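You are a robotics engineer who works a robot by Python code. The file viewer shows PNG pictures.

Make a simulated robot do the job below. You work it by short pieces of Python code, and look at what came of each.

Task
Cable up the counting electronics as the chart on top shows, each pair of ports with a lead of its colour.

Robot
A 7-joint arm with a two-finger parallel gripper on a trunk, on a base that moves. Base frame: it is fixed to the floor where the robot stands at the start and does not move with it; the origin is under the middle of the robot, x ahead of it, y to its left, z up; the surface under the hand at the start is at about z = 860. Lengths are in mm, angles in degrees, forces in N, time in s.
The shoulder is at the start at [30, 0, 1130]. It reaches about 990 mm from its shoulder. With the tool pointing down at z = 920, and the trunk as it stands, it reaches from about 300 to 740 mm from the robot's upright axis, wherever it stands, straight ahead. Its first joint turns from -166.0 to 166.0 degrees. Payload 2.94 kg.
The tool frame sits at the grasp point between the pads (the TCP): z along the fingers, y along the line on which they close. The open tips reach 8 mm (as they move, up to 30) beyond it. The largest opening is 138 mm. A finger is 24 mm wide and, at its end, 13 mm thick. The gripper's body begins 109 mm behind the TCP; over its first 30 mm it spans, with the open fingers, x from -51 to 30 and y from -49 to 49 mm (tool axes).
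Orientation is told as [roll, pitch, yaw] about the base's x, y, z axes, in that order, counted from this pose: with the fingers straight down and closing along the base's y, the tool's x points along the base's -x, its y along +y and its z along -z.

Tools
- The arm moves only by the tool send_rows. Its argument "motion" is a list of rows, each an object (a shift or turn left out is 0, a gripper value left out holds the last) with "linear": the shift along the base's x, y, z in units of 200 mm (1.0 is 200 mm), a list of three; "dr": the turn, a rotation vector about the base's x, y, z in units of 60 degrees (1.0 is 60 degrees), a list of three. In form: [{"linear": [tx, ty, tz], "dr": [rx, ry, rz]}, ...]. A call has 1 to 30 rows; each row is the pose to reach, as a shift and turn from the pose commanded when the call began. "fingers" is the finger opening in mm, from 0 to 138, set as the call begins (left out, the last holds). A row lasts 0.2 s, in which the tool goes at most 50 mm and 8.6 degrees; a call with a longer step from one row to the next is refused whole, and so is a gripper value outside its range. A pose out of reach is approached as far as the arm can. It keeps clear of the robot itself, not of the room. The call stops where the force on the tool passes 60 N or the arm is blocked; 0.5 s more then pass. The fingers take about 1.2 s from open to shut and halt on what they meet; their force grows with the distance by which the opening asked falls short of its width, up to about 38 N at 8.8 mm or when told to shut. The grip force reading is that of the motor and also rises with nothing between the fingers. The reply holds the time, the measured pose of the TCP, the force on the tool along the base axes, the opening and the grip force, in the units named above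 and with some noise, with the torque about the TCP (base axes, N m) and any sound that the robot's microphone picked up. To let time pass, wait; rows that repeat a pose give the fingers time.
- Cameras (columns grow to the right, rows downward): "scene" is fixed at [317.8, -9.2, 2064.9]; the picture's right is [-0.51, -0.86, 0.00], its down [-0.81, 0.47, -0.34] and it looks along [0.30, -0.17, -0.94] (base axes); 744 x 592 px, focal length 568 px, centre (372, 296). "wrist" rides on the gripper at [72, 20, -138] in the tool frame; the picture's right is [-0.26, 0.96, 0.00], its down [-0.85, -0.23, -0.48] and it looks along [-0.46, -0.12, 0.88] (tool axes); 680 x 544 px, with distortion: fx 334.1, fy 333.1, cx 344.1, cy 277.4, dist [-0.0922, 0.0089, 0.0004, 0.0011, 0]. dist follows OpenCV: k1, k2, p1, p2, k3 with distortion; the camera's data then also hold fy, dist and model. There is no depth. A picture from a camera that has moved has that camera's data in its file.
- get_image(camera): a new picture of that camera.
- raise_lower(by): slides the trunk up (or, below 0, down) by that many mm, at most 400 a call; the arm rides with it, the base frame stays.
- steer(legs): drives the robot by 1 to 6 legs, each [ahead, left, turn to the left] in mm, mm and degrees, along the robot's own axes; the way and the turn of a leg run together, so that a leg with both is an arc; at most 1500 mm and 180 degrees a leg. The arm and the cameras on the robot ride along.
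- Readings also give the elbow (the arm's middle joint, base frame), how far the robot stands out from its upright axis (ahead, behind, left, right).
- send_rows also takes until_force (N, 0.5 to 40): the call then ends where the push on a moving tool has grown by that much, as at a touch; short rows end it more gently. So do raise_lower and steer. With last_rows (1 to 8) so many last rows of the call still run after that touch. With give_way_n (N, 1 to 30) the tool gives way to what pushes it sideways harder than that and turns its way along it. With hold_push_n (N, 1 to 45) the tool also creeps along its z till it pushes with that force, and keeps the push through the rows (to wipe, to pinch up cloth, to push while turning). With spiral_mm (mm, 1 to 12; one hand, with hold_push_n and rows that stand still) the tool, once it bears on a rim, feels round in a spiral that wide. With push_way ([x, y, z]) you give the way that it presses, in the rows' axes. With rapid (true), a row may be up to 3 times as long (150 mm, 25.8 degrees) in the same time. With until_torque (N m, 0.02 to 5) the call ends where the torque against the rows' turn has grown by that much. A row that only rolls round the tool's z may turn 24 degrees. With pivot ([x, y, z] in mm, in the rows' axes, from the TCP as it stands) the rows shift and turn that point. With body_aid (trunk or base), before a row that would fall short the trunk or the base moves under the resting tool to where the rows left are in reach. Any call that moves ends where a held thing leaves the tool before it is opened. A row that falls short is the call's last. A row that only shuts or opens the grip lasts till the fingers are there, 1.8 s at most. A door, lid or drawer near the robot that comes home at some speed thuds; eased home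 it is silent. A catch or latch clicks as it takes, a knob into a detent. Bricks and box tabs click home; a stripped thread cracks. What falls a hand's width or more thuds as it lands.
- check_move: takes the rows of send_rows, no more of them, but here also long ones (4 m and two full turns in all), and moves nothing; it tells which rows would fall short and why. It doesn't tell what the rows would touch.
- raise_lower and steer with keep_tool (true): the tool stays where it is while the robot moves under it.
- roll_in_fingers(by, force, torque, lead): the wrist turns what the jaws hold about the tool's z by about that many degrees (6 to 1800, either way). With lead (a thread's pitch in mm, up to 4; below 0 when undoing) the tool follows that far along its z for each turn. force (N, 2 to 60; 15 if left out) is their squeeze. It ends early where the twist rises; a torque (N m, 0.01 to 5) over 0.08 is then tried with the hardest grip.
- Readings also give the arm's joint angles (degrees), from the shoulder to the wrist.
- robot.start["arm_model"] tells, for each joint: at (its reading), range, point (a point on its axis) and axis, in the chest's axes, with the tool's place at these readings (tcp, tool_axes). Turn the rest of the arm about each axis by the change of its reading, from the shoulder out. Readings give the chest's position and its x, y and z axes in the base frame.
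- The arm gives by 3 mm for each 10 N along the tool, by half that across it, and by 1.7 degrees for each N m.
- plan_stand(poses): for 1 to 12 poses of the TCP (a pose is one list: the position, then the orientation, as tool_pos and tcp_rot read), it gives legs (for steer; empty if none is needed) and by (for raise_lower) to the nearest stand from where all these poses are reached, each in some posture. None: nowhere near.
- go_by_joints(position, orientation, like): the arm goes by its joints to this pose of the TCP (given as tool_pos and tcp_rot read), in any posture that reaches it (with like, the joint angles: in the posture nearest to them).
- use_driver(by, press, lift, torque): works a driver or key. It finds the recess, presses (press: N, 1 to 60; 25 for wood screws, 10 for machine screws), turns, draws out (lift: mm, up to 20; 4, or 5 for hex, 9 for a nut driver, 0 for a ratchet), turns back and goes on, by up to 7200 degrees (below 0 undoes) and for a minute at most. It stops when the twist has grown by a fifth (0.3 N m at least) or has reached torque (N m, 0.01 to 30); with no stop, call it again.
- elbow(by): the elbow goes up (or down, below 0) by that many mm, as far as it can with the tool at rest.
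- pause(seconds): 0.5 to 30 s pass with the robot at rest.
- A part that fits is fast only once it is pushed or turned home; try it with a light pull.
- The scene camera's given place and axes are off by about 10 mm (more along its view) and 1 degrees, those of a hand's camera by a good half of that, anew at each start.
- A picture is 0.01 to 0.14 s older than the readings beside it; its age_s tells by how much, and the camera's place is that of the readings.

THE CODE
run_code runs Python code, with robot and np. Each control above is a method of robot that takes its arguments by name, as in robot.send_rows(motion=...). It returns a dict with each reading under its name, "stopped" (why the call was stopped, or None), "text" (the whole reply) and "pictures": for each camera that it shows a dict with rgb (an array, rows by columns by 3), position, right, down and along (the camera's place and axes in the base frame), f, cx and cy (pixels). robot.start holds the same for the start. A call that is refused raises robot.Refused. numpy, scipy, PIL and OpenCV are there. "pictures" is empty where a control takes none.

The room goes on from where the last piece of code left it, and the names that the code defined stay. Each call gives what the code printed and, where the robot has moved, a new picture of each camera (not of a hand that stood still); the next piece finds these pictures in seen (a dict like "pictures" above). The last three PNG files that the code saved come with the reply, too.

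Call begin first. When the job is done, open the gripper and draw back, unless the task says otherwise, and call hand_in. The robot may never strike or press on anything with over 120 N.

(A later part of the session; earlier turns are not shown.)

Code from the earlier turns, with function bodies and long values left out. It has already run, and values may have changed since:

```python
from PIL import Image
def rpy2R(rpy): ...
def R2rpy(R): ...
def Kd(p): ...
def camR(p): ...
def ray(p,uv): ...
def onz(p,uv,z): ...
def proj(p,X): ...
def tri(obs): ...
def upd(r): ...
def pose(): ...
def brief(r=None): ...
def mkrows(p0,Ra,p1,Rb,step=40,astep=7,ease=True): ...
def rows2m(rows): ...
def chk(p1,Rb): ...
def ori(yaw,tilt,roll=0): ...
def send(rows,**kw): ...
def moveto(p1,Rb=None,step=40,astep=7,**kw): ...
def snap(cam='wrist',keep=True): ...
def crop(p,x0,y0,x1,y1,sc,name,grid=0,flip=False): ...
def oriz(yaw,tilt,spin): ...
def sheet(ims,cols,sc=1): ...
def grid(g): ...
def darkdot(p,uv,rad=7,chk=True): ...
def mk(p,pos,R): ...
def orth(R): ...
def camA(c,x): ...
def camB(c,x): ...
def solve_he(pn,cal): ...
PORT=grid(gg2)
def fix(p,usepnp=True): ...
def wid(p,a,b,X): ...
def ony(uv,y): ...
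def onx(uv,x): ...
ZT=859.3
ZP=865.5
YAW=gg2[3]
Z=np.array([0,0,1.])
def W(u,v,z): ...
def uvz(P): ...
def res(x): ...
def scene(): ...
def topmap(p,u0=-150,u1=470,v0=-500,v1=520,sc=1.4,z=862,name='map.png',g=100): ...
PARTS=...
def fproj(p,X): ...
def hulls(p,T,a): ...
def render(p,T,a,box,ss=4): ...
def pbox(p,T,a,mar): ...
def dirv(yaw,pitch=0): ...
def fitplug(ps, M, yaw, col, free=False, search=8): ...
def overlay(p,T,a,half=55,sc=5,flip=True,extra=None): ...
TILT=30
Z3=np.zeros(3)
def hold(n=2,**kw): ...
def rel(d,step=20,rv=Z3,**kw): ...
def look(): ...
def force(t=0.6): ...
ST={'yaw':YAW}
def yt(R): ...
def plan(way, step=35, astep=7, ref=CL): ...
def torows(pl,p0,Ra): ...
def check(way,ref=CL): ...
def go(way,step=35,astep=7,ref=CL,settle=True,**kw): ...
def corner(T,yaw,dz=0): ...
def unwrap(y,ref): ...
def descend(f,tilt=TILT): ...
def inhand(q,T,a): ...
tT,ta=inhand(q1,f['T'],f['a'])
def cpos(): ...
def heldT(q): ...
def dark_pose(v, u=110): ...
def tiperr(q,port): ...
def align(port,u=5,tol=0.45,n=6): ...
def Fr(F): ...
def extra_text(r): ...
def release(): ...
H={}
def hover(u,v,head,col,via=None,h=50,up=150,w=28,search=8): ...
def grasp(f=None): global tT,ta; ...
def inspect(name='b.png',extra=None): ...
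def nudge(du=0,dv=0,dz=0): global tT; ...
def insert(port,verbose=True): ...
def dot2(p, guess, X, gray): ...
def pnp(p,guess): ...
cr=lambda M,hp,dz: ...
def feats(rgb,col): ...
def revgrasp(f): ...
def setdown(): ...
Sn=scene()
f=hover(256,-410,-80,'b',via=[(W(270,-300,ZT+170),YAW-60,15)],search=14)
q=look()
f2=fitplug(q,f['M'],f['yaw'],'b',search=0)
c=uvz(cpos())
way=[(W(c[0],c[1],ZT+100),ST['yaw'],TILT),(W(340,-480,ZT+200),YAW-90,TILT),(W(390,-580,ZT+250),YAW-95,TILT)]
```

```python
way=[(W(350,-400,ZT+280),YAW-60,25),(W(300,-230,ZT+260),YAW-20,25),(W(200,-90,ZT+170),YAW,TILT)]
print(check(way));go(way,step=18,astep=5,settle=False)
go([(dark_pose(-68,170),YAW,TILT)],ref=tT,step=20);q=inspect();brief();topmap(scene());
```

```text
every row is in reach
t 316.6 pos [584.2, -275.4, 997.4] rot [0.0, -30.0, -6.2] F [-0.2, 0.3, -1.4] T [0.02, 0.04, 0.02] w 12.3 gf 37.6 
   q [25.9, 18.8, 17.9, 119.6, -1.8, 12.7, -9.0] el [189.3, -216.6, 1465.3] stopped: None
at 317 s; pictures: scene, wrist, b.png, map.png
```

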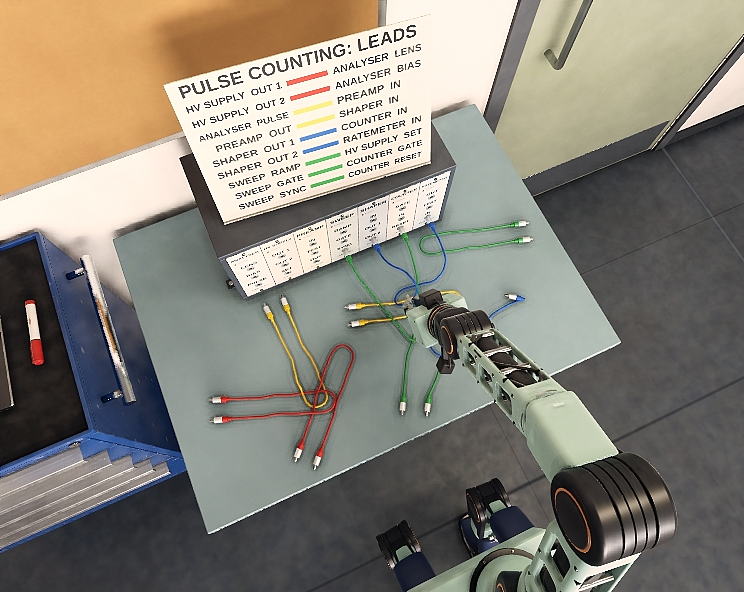

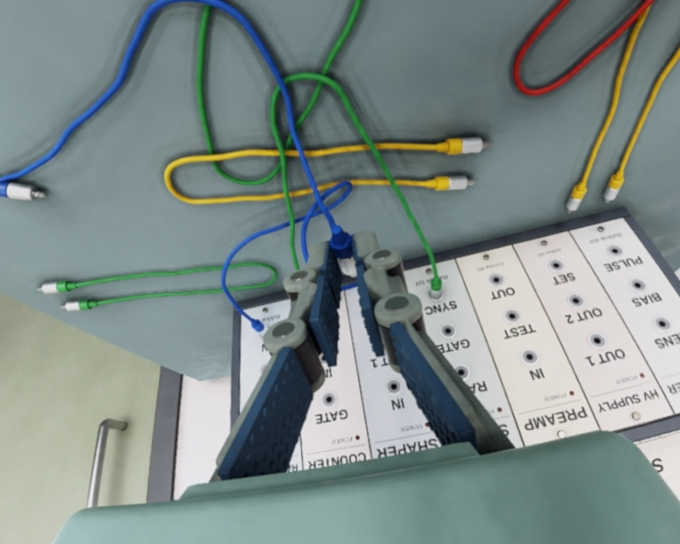

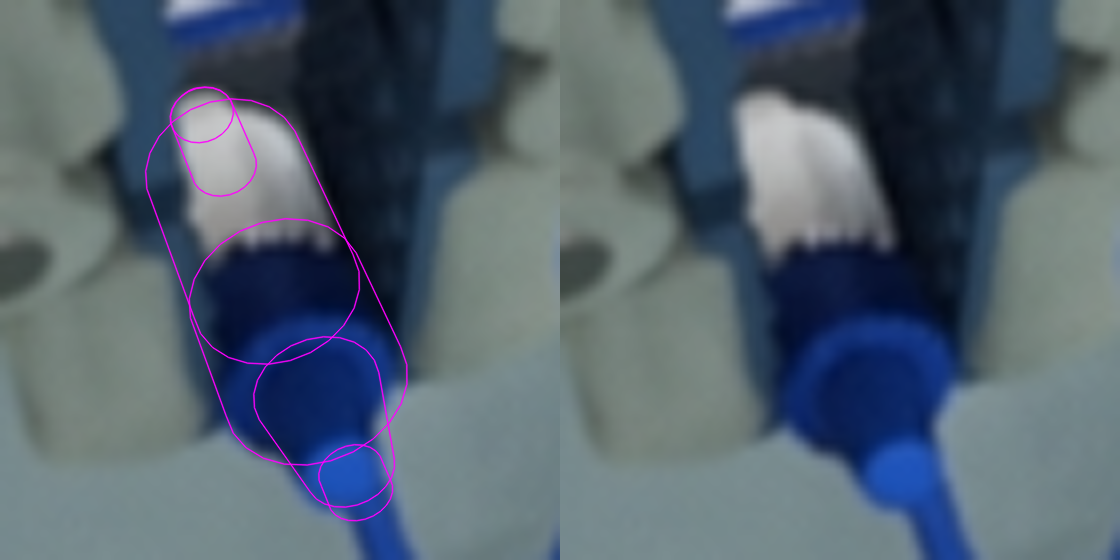

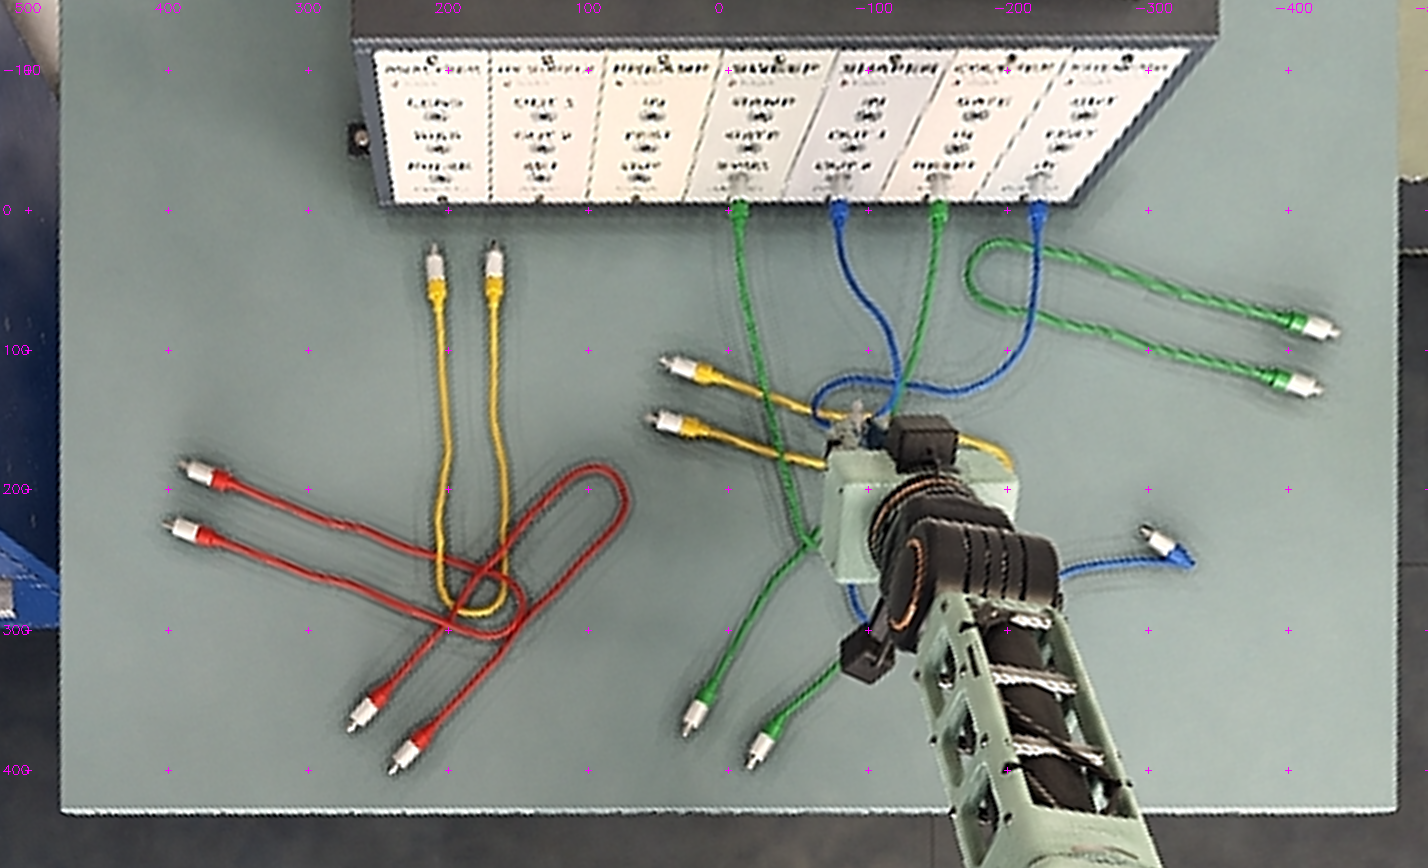

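```python
nudge(dz=-0.2)
q=insert(PORT[4][1])
go([(W(130,-68,ZT+220),YAW,TILT),(W(260,-200,ZT+200),YAW,10)]);upd(robot.pause(seconds=1));brief()
q=look();topmap(q,u0=-50,u1=430,v0=-480,v1=200,sc=2,name='b.png',g=50);
```

```text
align [8.166 0.179 0.022] [ 0.294 -0.037] 10
  align [ 4.693 -0.258  0.848] [ 0.302 -0.045] 10
  align [ 4.603 -0.25  -0.34 ] [ 0.303 -0.037] 10
   [ 2.  -0.  -0.5] [ 0.3 -0. ] [ 0.5 -1.2 -0.3] 12.3 []
   [-0.1  0.2 -0.6] [ 0.3 -0. ] [ 0.   0.1 -0.4] 12.3 []
   [-2.1 -0.3 -0.2] [ 0.3 -0.1] [ 1.4 -0.5  0.6] 12.3 []
   [-3.3 -0.2 -0.2] [ 0.2 -0.4] [ 4.7 -0.1 -0.9] 12.3 []
   [-4.9 -0.2 -0.2] [ 0.2 -0.4] [ 6.5 -0.2  1.5] 12.3 []
   [-5.5 -0.2 -0.2] [ 0.2 -0.5] [9.  0.1 1.4] 12.3 []
   [-9.8 -0.2 -0.2] [ 0.2 -0.4] [ 8.2 -0.   2.1] 12.3 ['heard: snap']
   [-10.1  -0.2  -0.2] [ 0.3 -0.5] [10.  -0.5  1.5] 12.3 []
   [-10.1  -0.2  -0.1] [0.3 0.2] [-3.4  0.3 -1. ] 12.3 []
pull test True depth -10.1 -10.1
t 336.0 pos [523.0, -401.8, 1091.7] rot [-0.1, -10.0, -6.2] F [0.2, -0.5, 0.2] T [0.02, 0.04, 0.0] w 25.4 gf 0.0 
   q [32.2, 19.4, 9.6, 93.8, 0.8, 57.7, -23.8] el [182.0, -235.3, 1465.8] stopped: None
at 336 s; pictures: scene, wrist, a.png, b.png
```

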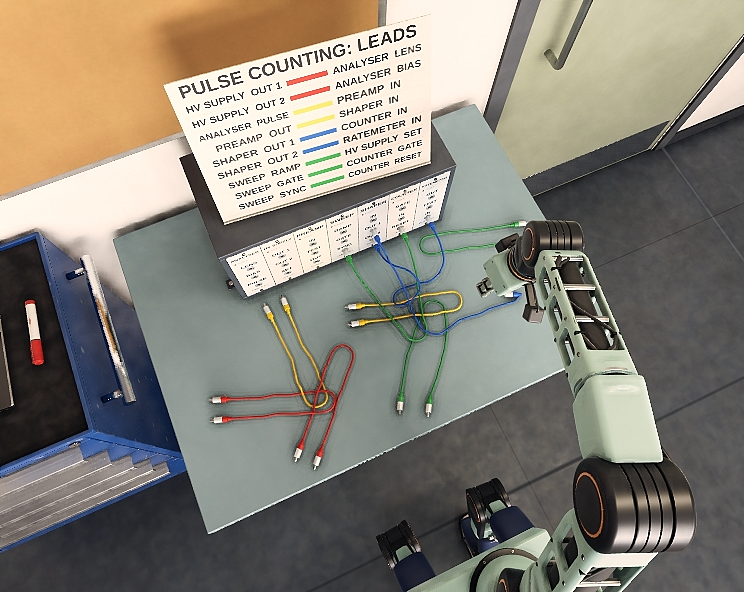

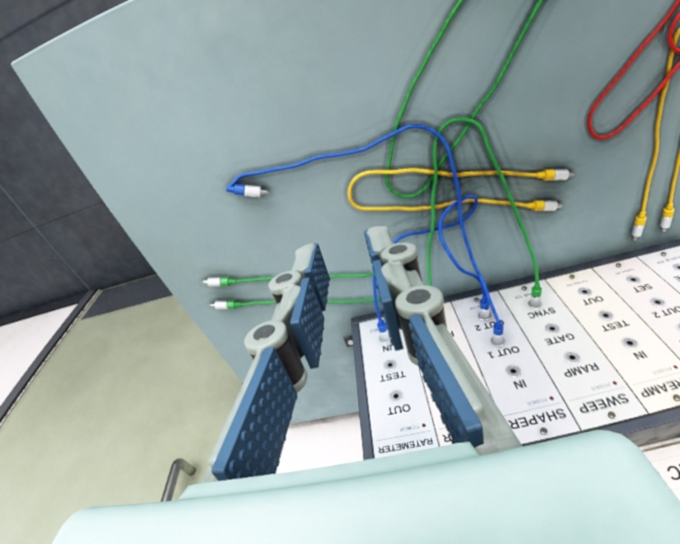

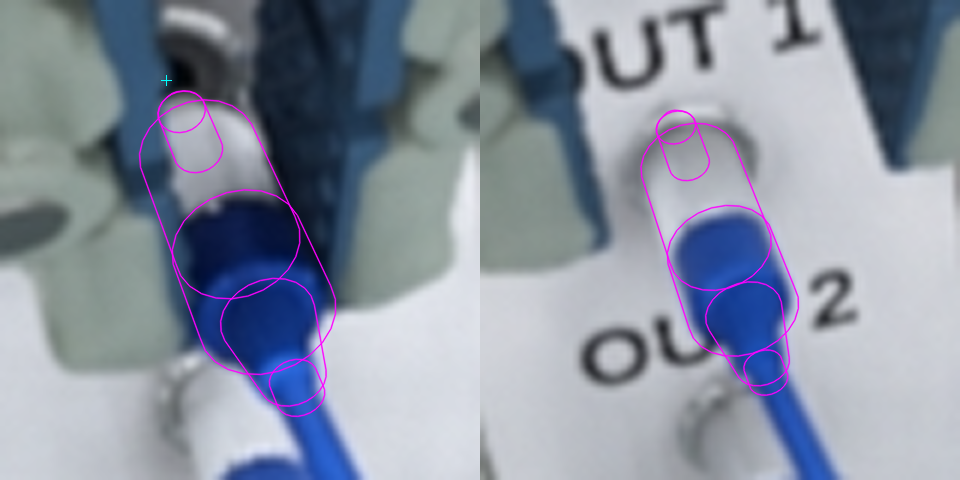

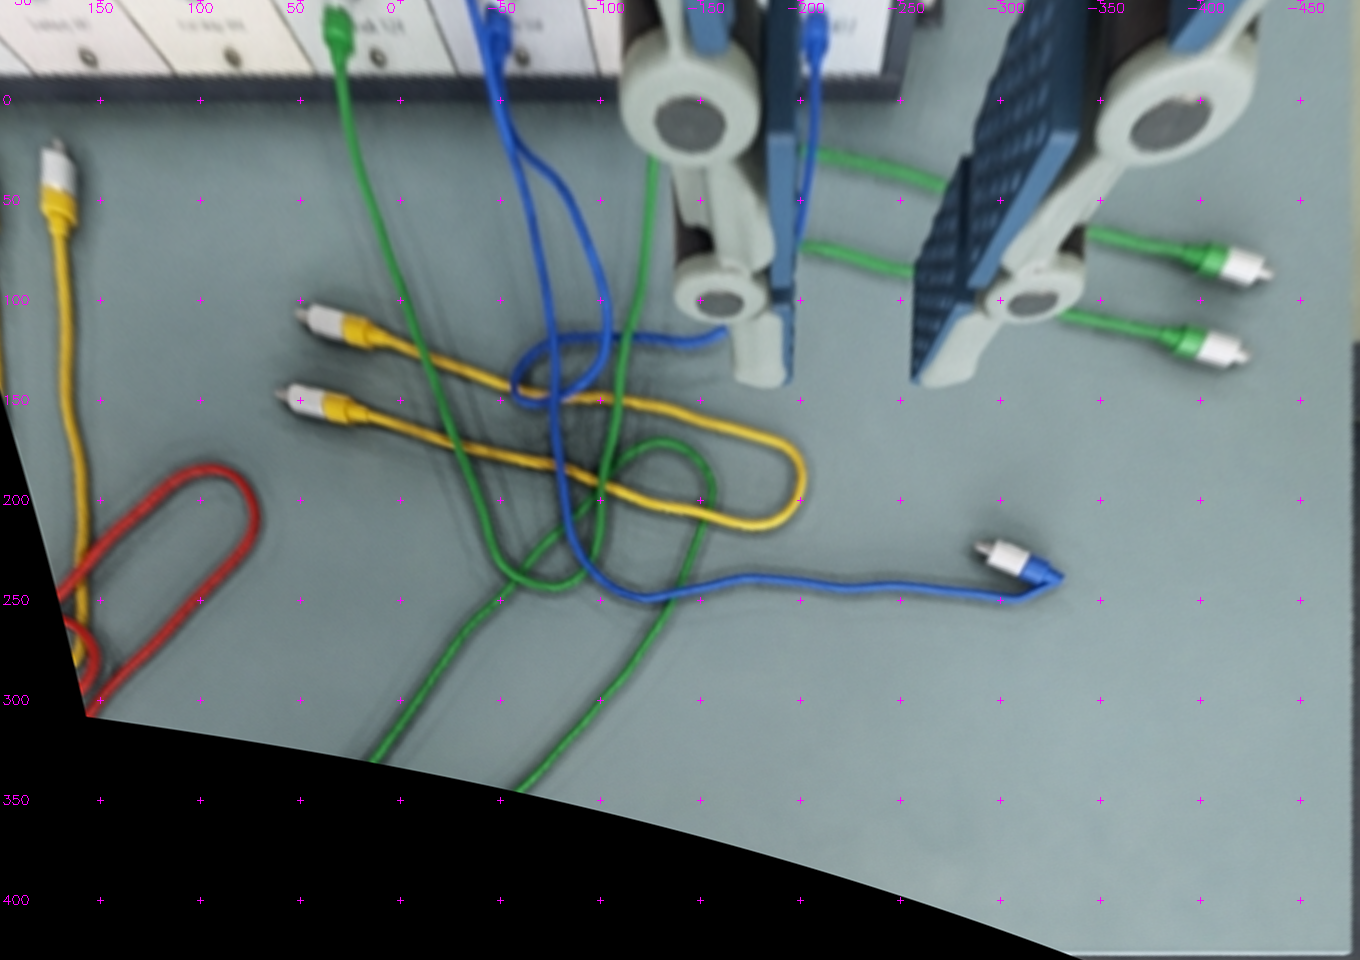

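```python
def grabcable(u,v,head,tilt=5,w=16):
    yw=YAW+head;P=W(u,v,ZT)-dirv(yw)*8
    way=[(P+Z*110,yw,tilt),(P+Z*40,yw,tilt)]
    t=check(way);assert 'every row' in t,t
    go(way,fingers=w);q=look()
    topmap(q,u0=u-70,u1=u+70,v0=v-100,v1=v+100,sc=4,name='a.png',g=20,z=861)
    return P,yw,tilt
def cabledown(P,yw,tilt):
    go([(P+Z*8,yw,tilt)],step=12)
    r=upd(robot.send_rows(motion=rows2m([(np.array([0,0,-(i+1.)]),Z3) for i in range(12)]),until_force=3))
    print('down',uvz(cpos()),r['stopped'] is not None)
    rel([0,0,-0.6]);r=hold(3,fingers=0);print('width',r['gripper_width'],r['grasp_force'],r['wrist_force'])
G_=grabcable(244,-255,-88)
```

```text
at 340 s; pictures: scene, wrist, a.png
```

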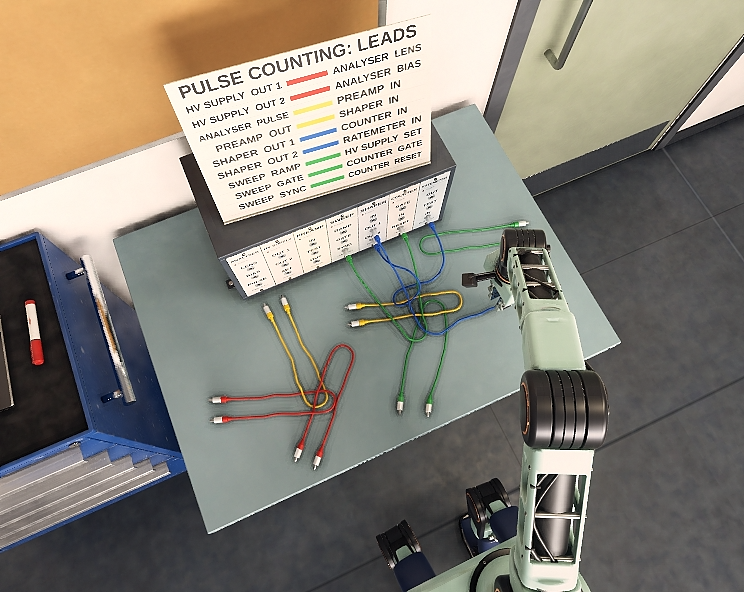

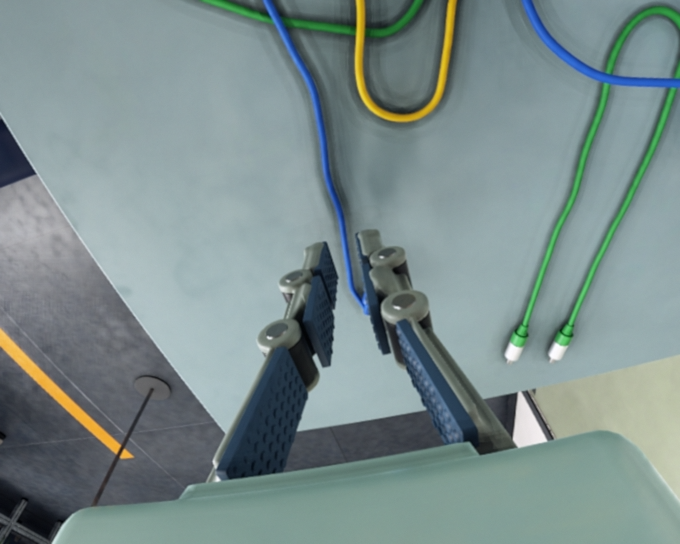

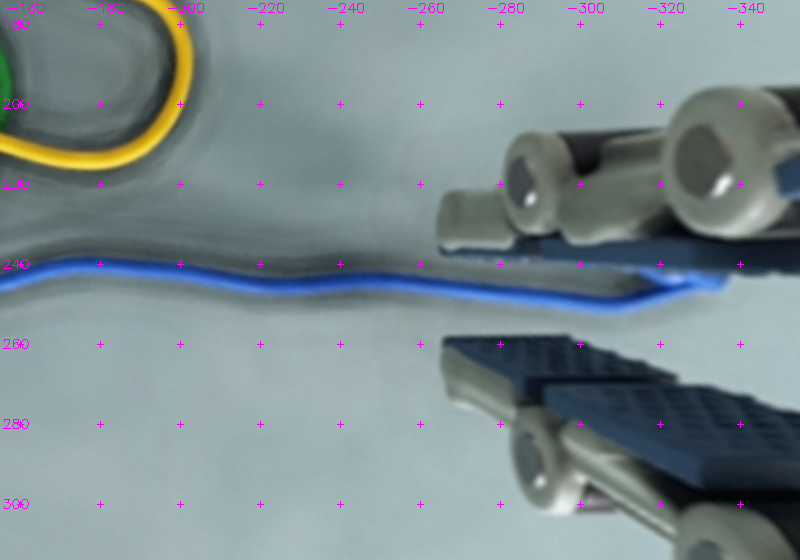

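```python
cabledown(*G_)
go([(W(250,-247,ZT+12),YAW-88,5),(W(340,-265,ZT+12),YAW-50,5)],step=8,astep=4);upd(robot.pause(seconds=0.8));brief()
q=look();topmap(q,u0=100,u1=430,v0=-480,v1=-50,sc=3,name='b.png',g=50);
```

```text
down [ 243.862 -247.789  858.368] True
width 2.5 38.4 [-0.4, 0.2, 0.1]
t 349.3 pos [434.8, -463.4, 902.0] rot [-0.4, -5.0, -56.6] F [-0.2, 0.3, -0.1] T [0.01, -0.01, 0.03] w 2.5 gf 38.1 
   q [33.6, 32.4, 0.7, 108.4, -4.0, 34.6, 20.4] el [230.5, -287.5, 1422.1] stopped: None
at 349 s; pictures: scene, wrist, b.png
```

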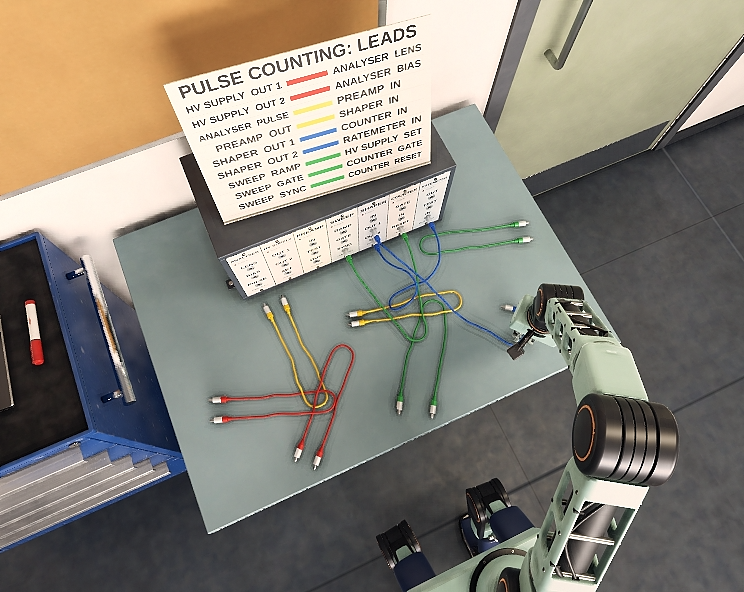

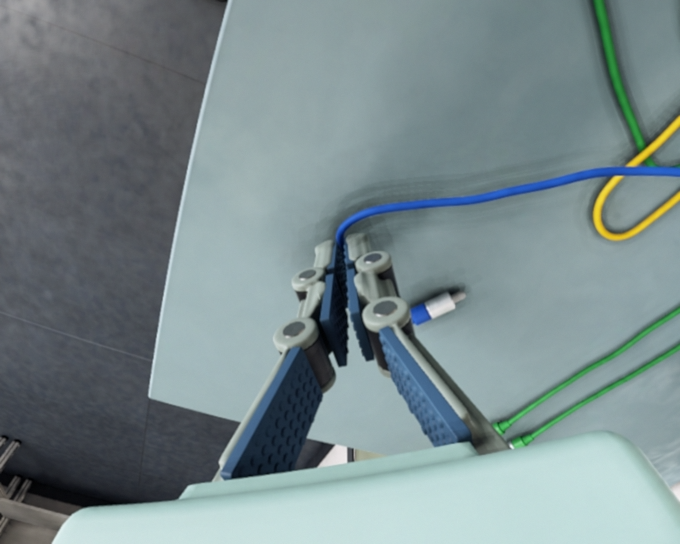

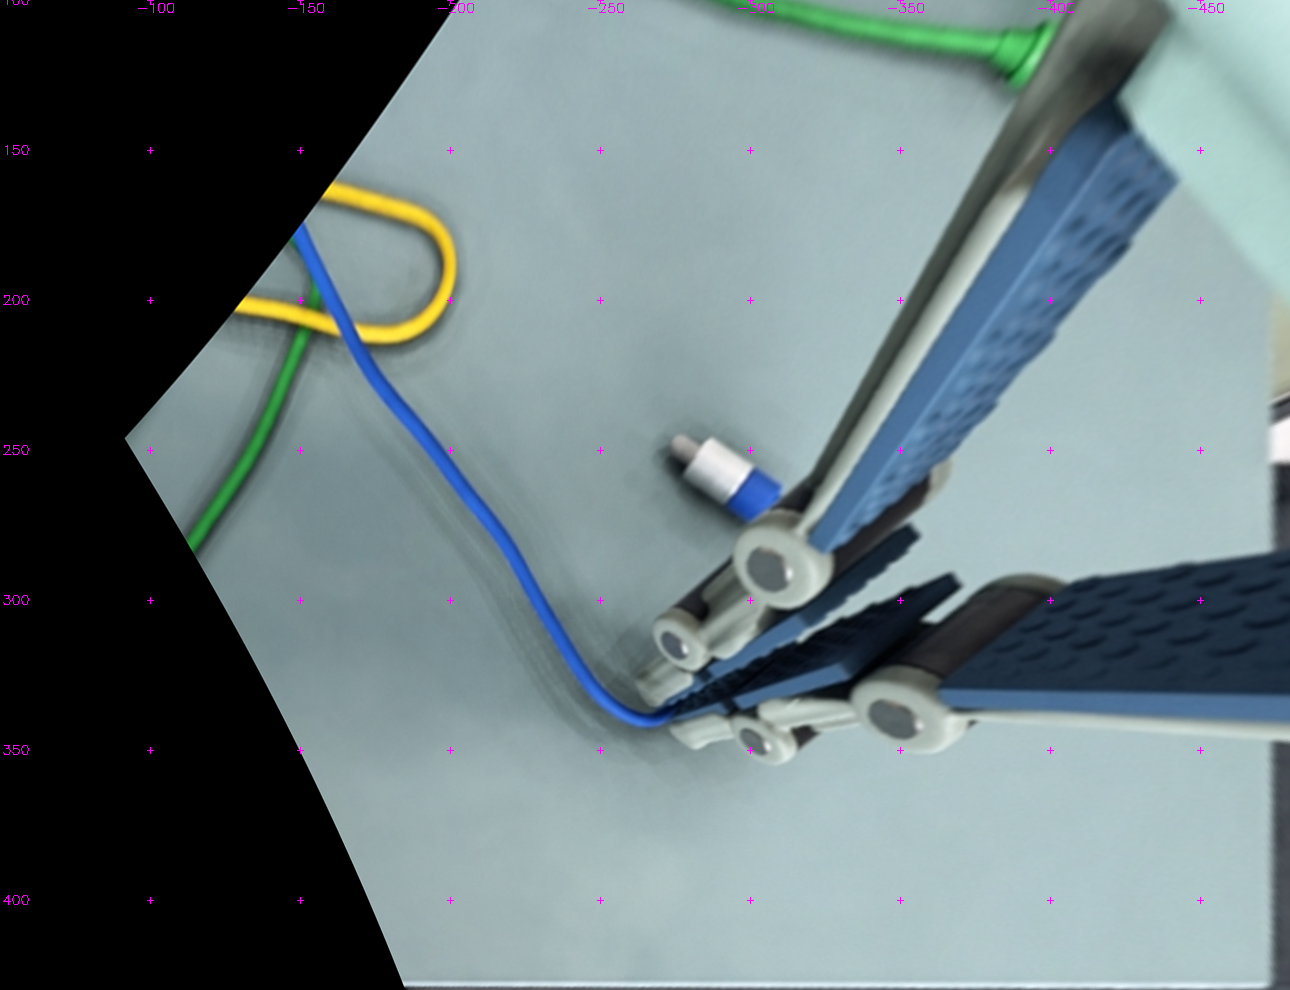

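```python
rel([0,0,-9],step=4);hold(3,fingers=16);rel([0,0,70],step=15);upd(robot.pause(seconds=1))
go([(W(270,-290,ZT+130),YAW+20,10)]);upd(robot.pause(seconds=1))
q=look();topmap(q,u0=50,u1=430,v0=-480,v1=80,sc=2.5,name='b.png',g=50);
```

```text
at 358 s; pictures: scene, wrist, b.png
```

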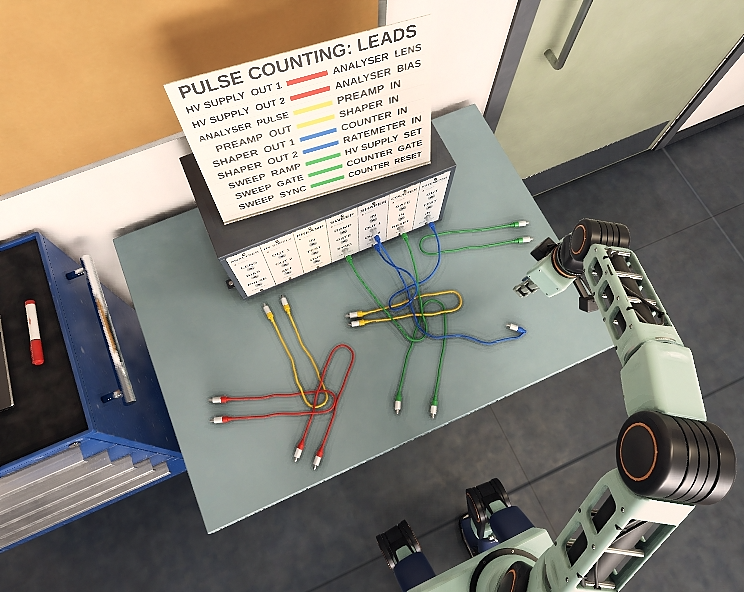

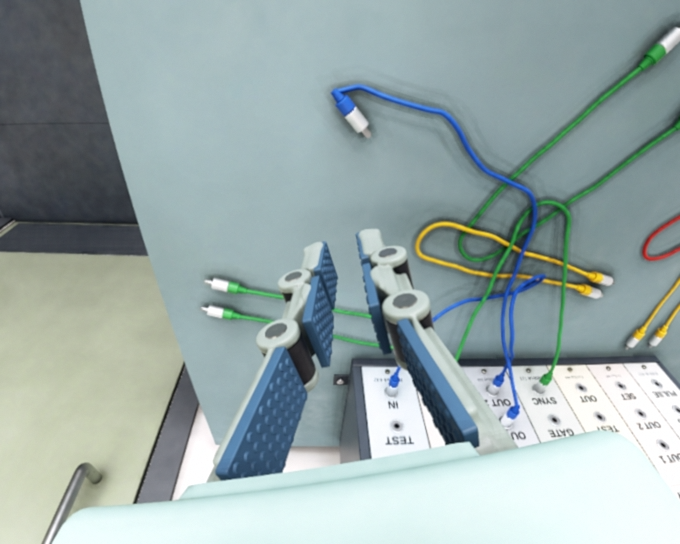

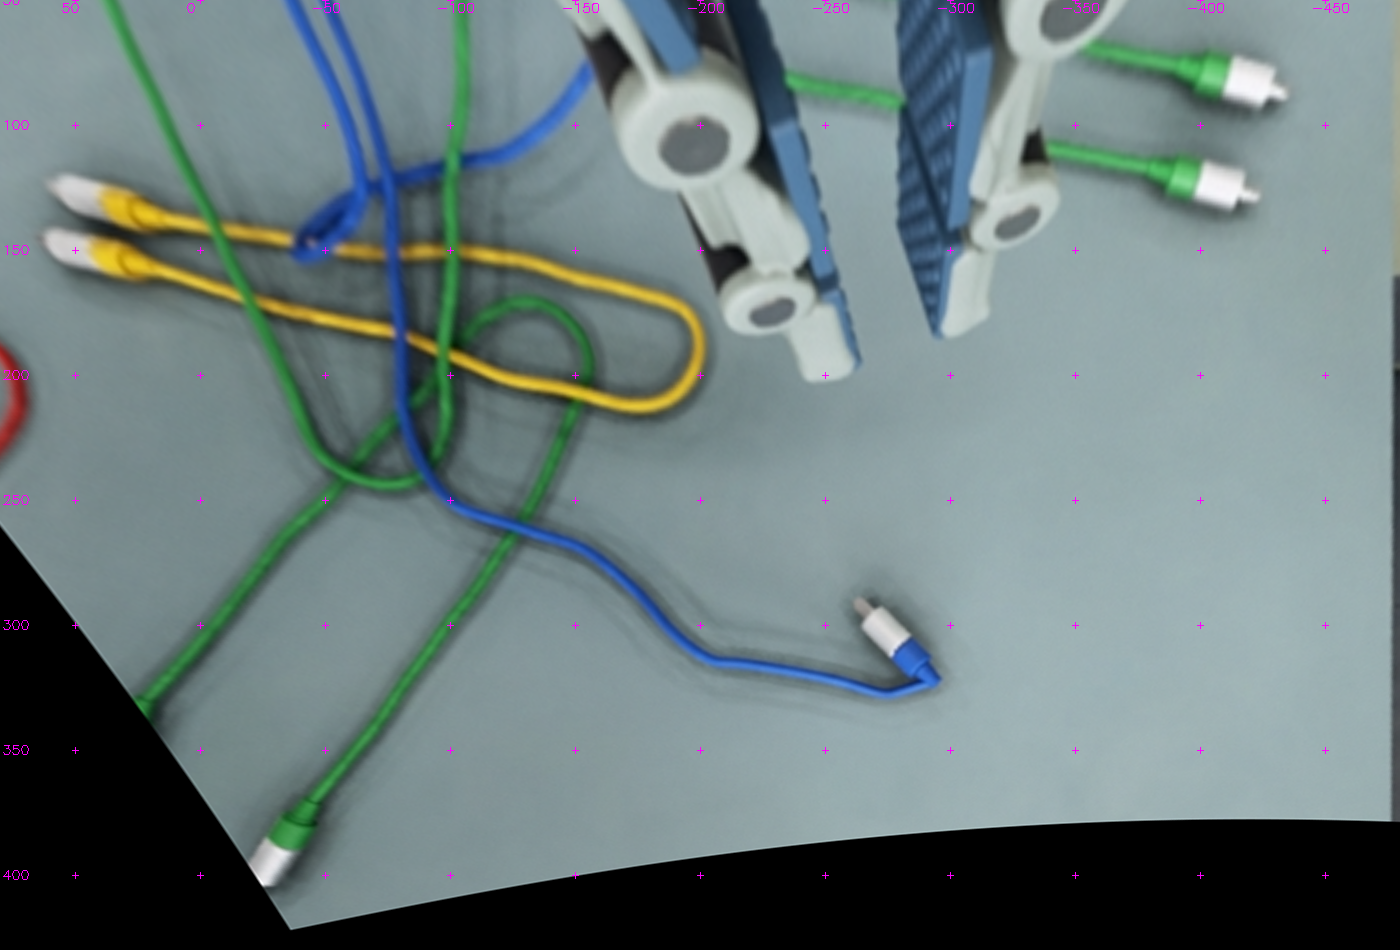

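```python
f=hover(309,-281,44,'b',w=19,up=110)
topmap(H['q'],u0=260,u1=370,v0=-340,v1=-210,sc=6,name='b.png',g=20,z=863);
```

```text
plug [ 310.919 -281.168  865.5  ] 43.0 q 0.83 joints [76.6, 42.6, 36.7, 99.0, 8.3, 46.4, -97.5]
at 360 s; pictures: scene, wrist, a.png, b.png
```

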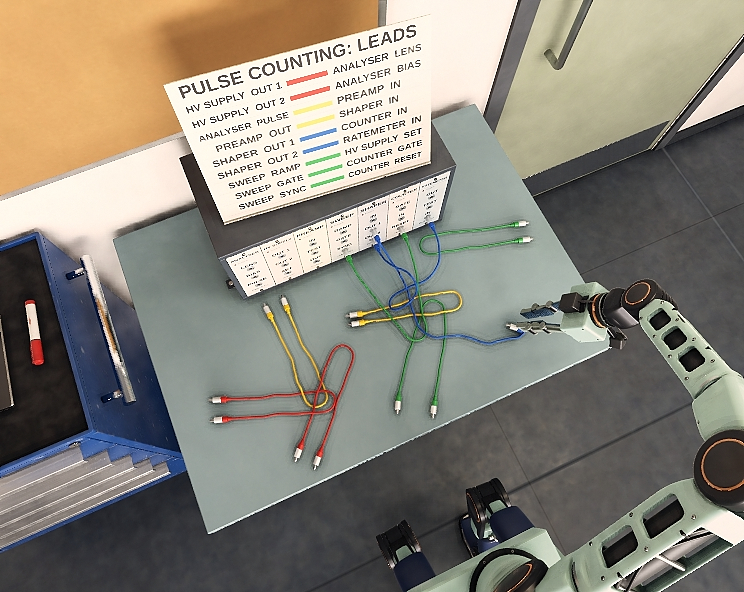

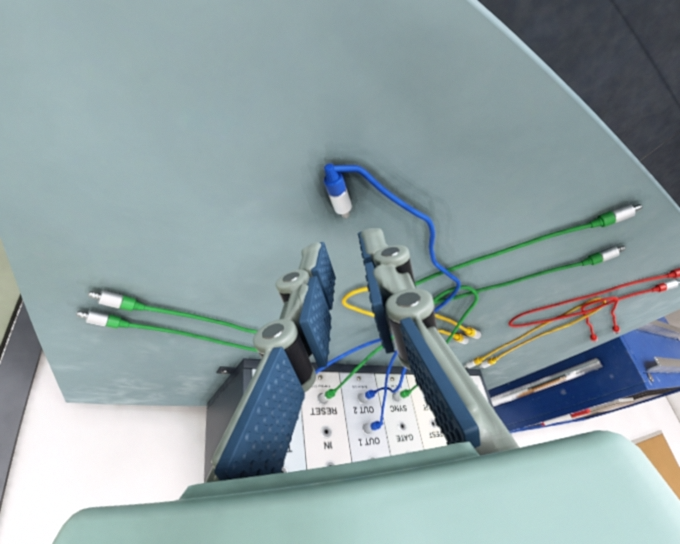

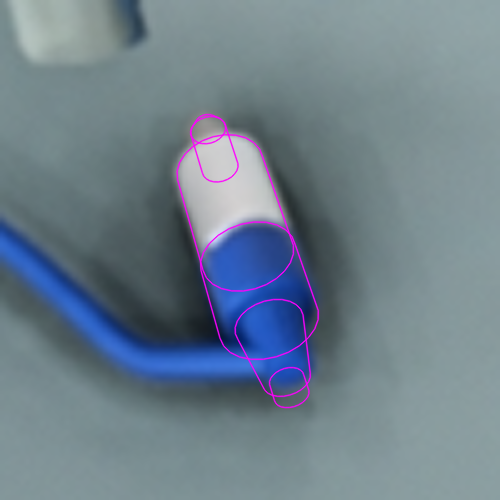

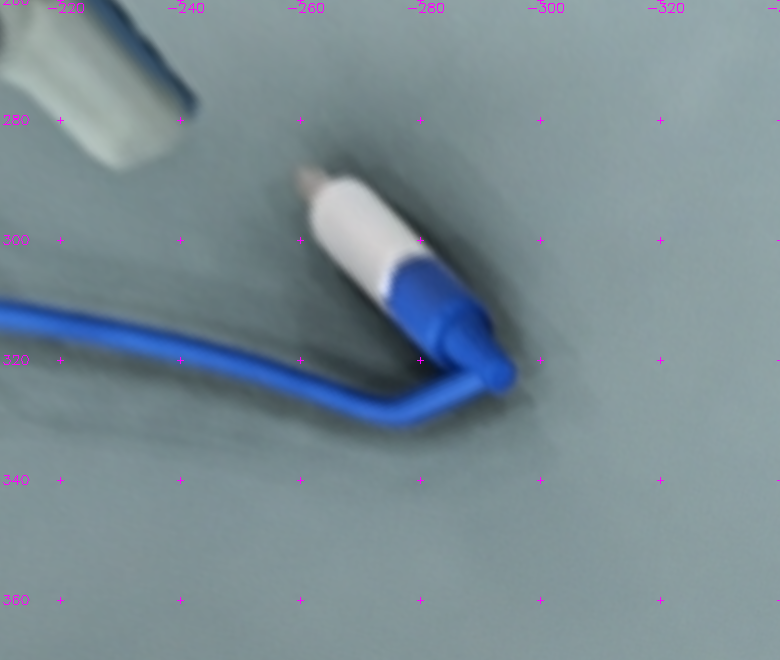

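```python
ff=dict(f);ff['T']=f['T']+f['a']*14
descend(ff);r=hold(3,fingers=0);print(r['gripper_width'])
q1=look();tT,ta=inhand(q1,f['T'],f['a']);print(tT)
a=overlay(q1,*heldT(q1),half=60,sc=5)
c=uvz(cpos())
go([(W(c[0],c[1],ZT+15),ST['yaw'],TILT),(W(275,-315,ZT+20),YAW-10,TILT),(W(270,-345,ZT+20),YAW-50,TILT)],step=10,astep=5);brief()
q1=look();Image.fromarray(np.hstack([a,overlay(q1,*heldT(q1),half=60,sc=5)])).save('a.png')
```

```text
touch corner err [-1.225 -1.274  0.719] [-0.2, -0.5, 1.3]
12.2
[-9.517  0.366 36.093]
t 369.9 pos [489.4, -539.3, 910.0] rot [-0.1, -30.1, -56.4] F [-0.3, 0.2, 0.3] T [0.01, 0.03, -0.01] w 12.2 gf 37.9 
   q [9.8, 36.9, -27.4, 112.4, 44.7, 7.4, -21.3] el [285.1, -226.9, 1403.9] stopped: None
at 370 s; pictures: scene, wrist, a.png
```

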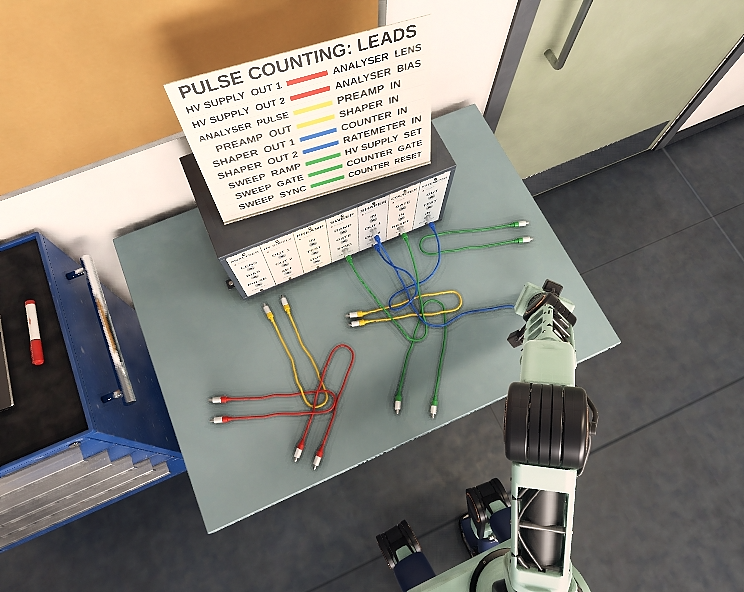

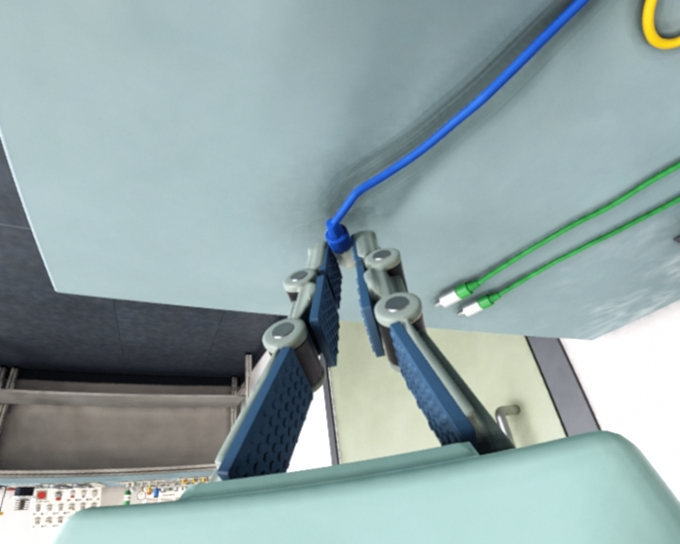

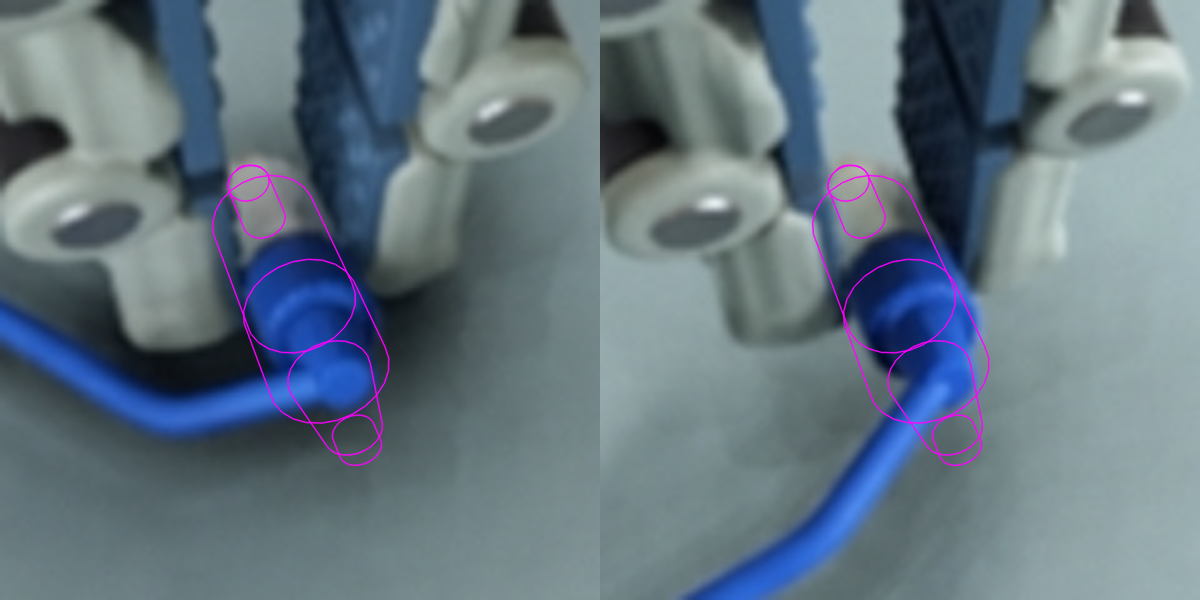

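```python
c=cpos();rel([0,0,ZT+6-c[2]],step=6)
r=upd(robot.send_rows(motion=rows2m([(np.array([0,0,-(i+1.)]),Z3) for i in range(9)]),until_force=2.5));print(uvz(cpos()))
hold(3,fingers=20);upd(robot.pause(seconds=1));rel([0,0,0.5]);
q=look();T_,a_=heldT(q);a=overlay(q,T_,a_,half=60,sc=5)
rel(Z*35-dirv(ST['yaw'])*12,step=8);upd(robot.pause(seconds=1.5))
q=look();M=T_-a_*26.4;M[2]=ZP;f=fitplug(q,M,ST['yaw'],'b');f['col']='b';print(uvz(f['M']),f['yaw']-YAW,f['q'])
H['f']=f;H['ims']=[overlay(q,f['T'],f['a'],half=50,sc=5)]
Image.fromarray(np.hstack([a,overlay(q,f['T'],f['a'],half=60,sc=5)])).save('a.png')
```

```text
[ 269.372 -344.796  859.227]
[ 271.29  -345.684  865.5  ] -65.89458969505111 0.8290490693909718
at 379 s; pictures: scene, wrist, a.png
```

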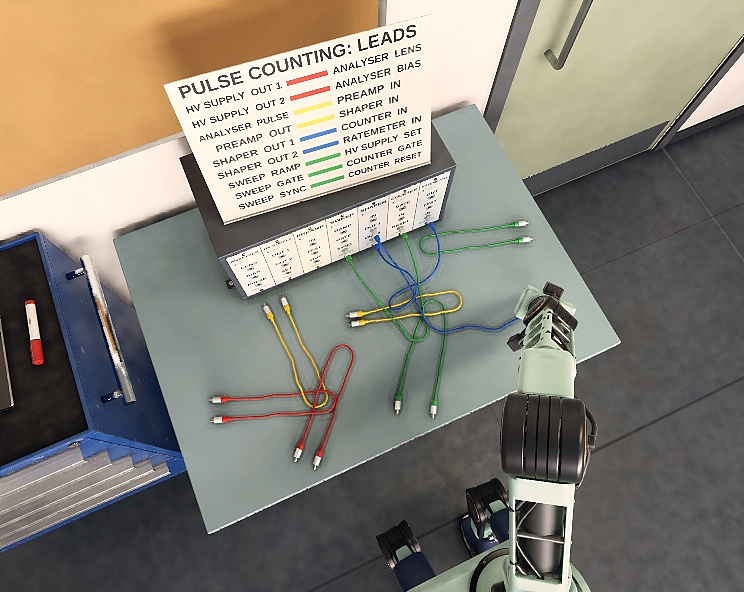

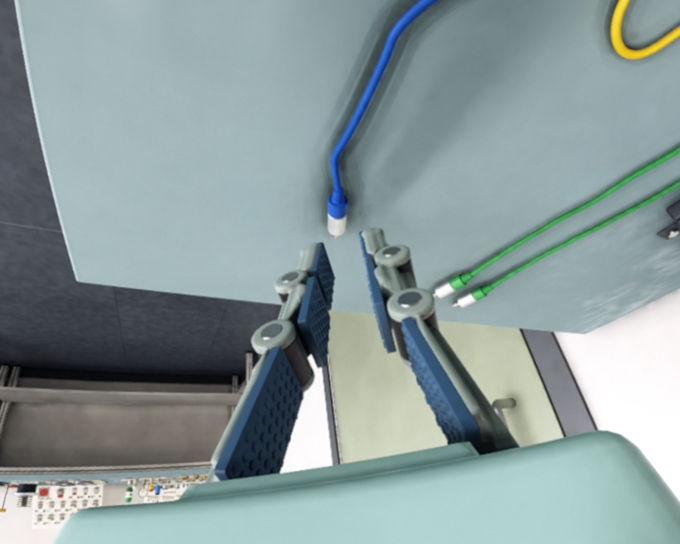

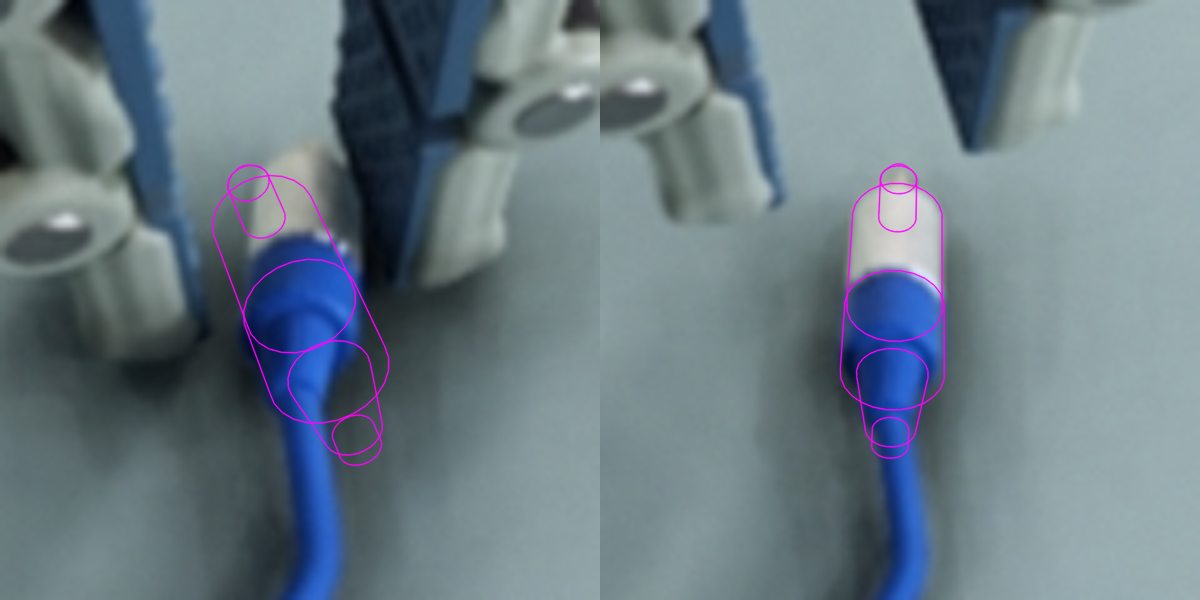

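```python
hold(2,fingers=26)
grasp()
c=uvz(cpos())
way=[(W(c[0],c[1],ZT+120),ST['yaw'],24),(W(220,-230,ZT+160),YAW-25,22),(W(195,-136,ZT+140),YAW,TILT)]
print(check(way));go(way,step=22,astep=6,settle=False)
go([(dark_pose(-136,170),YAW,TILT)],ref=tT,step=20);q=inspect();brief()
```

```text
touch corner err [-0.528  0.511  0.204] [0.1, -0.8, 0.7]
width 11.9 37.9 [0.1, 0.4, 0.7]
in hand [-21.046   0.355  42.016] [-0.868 -0.     0.497]
every row is in reach
t 390.3 pos [574.5, -340.8, 997.3] rot [0.3, -30.0, -6.3] F [0.3, -0.3, -0.4] T [-0.01, 0.02, -0.03] w 11.9 gf 38.3 
   q [0.4, 21.3, -22.3, 116.7, 52.6, 22.5, -64.9] el [217.8, -175.1, 1461.2] stopped: None
at 391 s; pictures: scene, wrist, a.png, b.png
```

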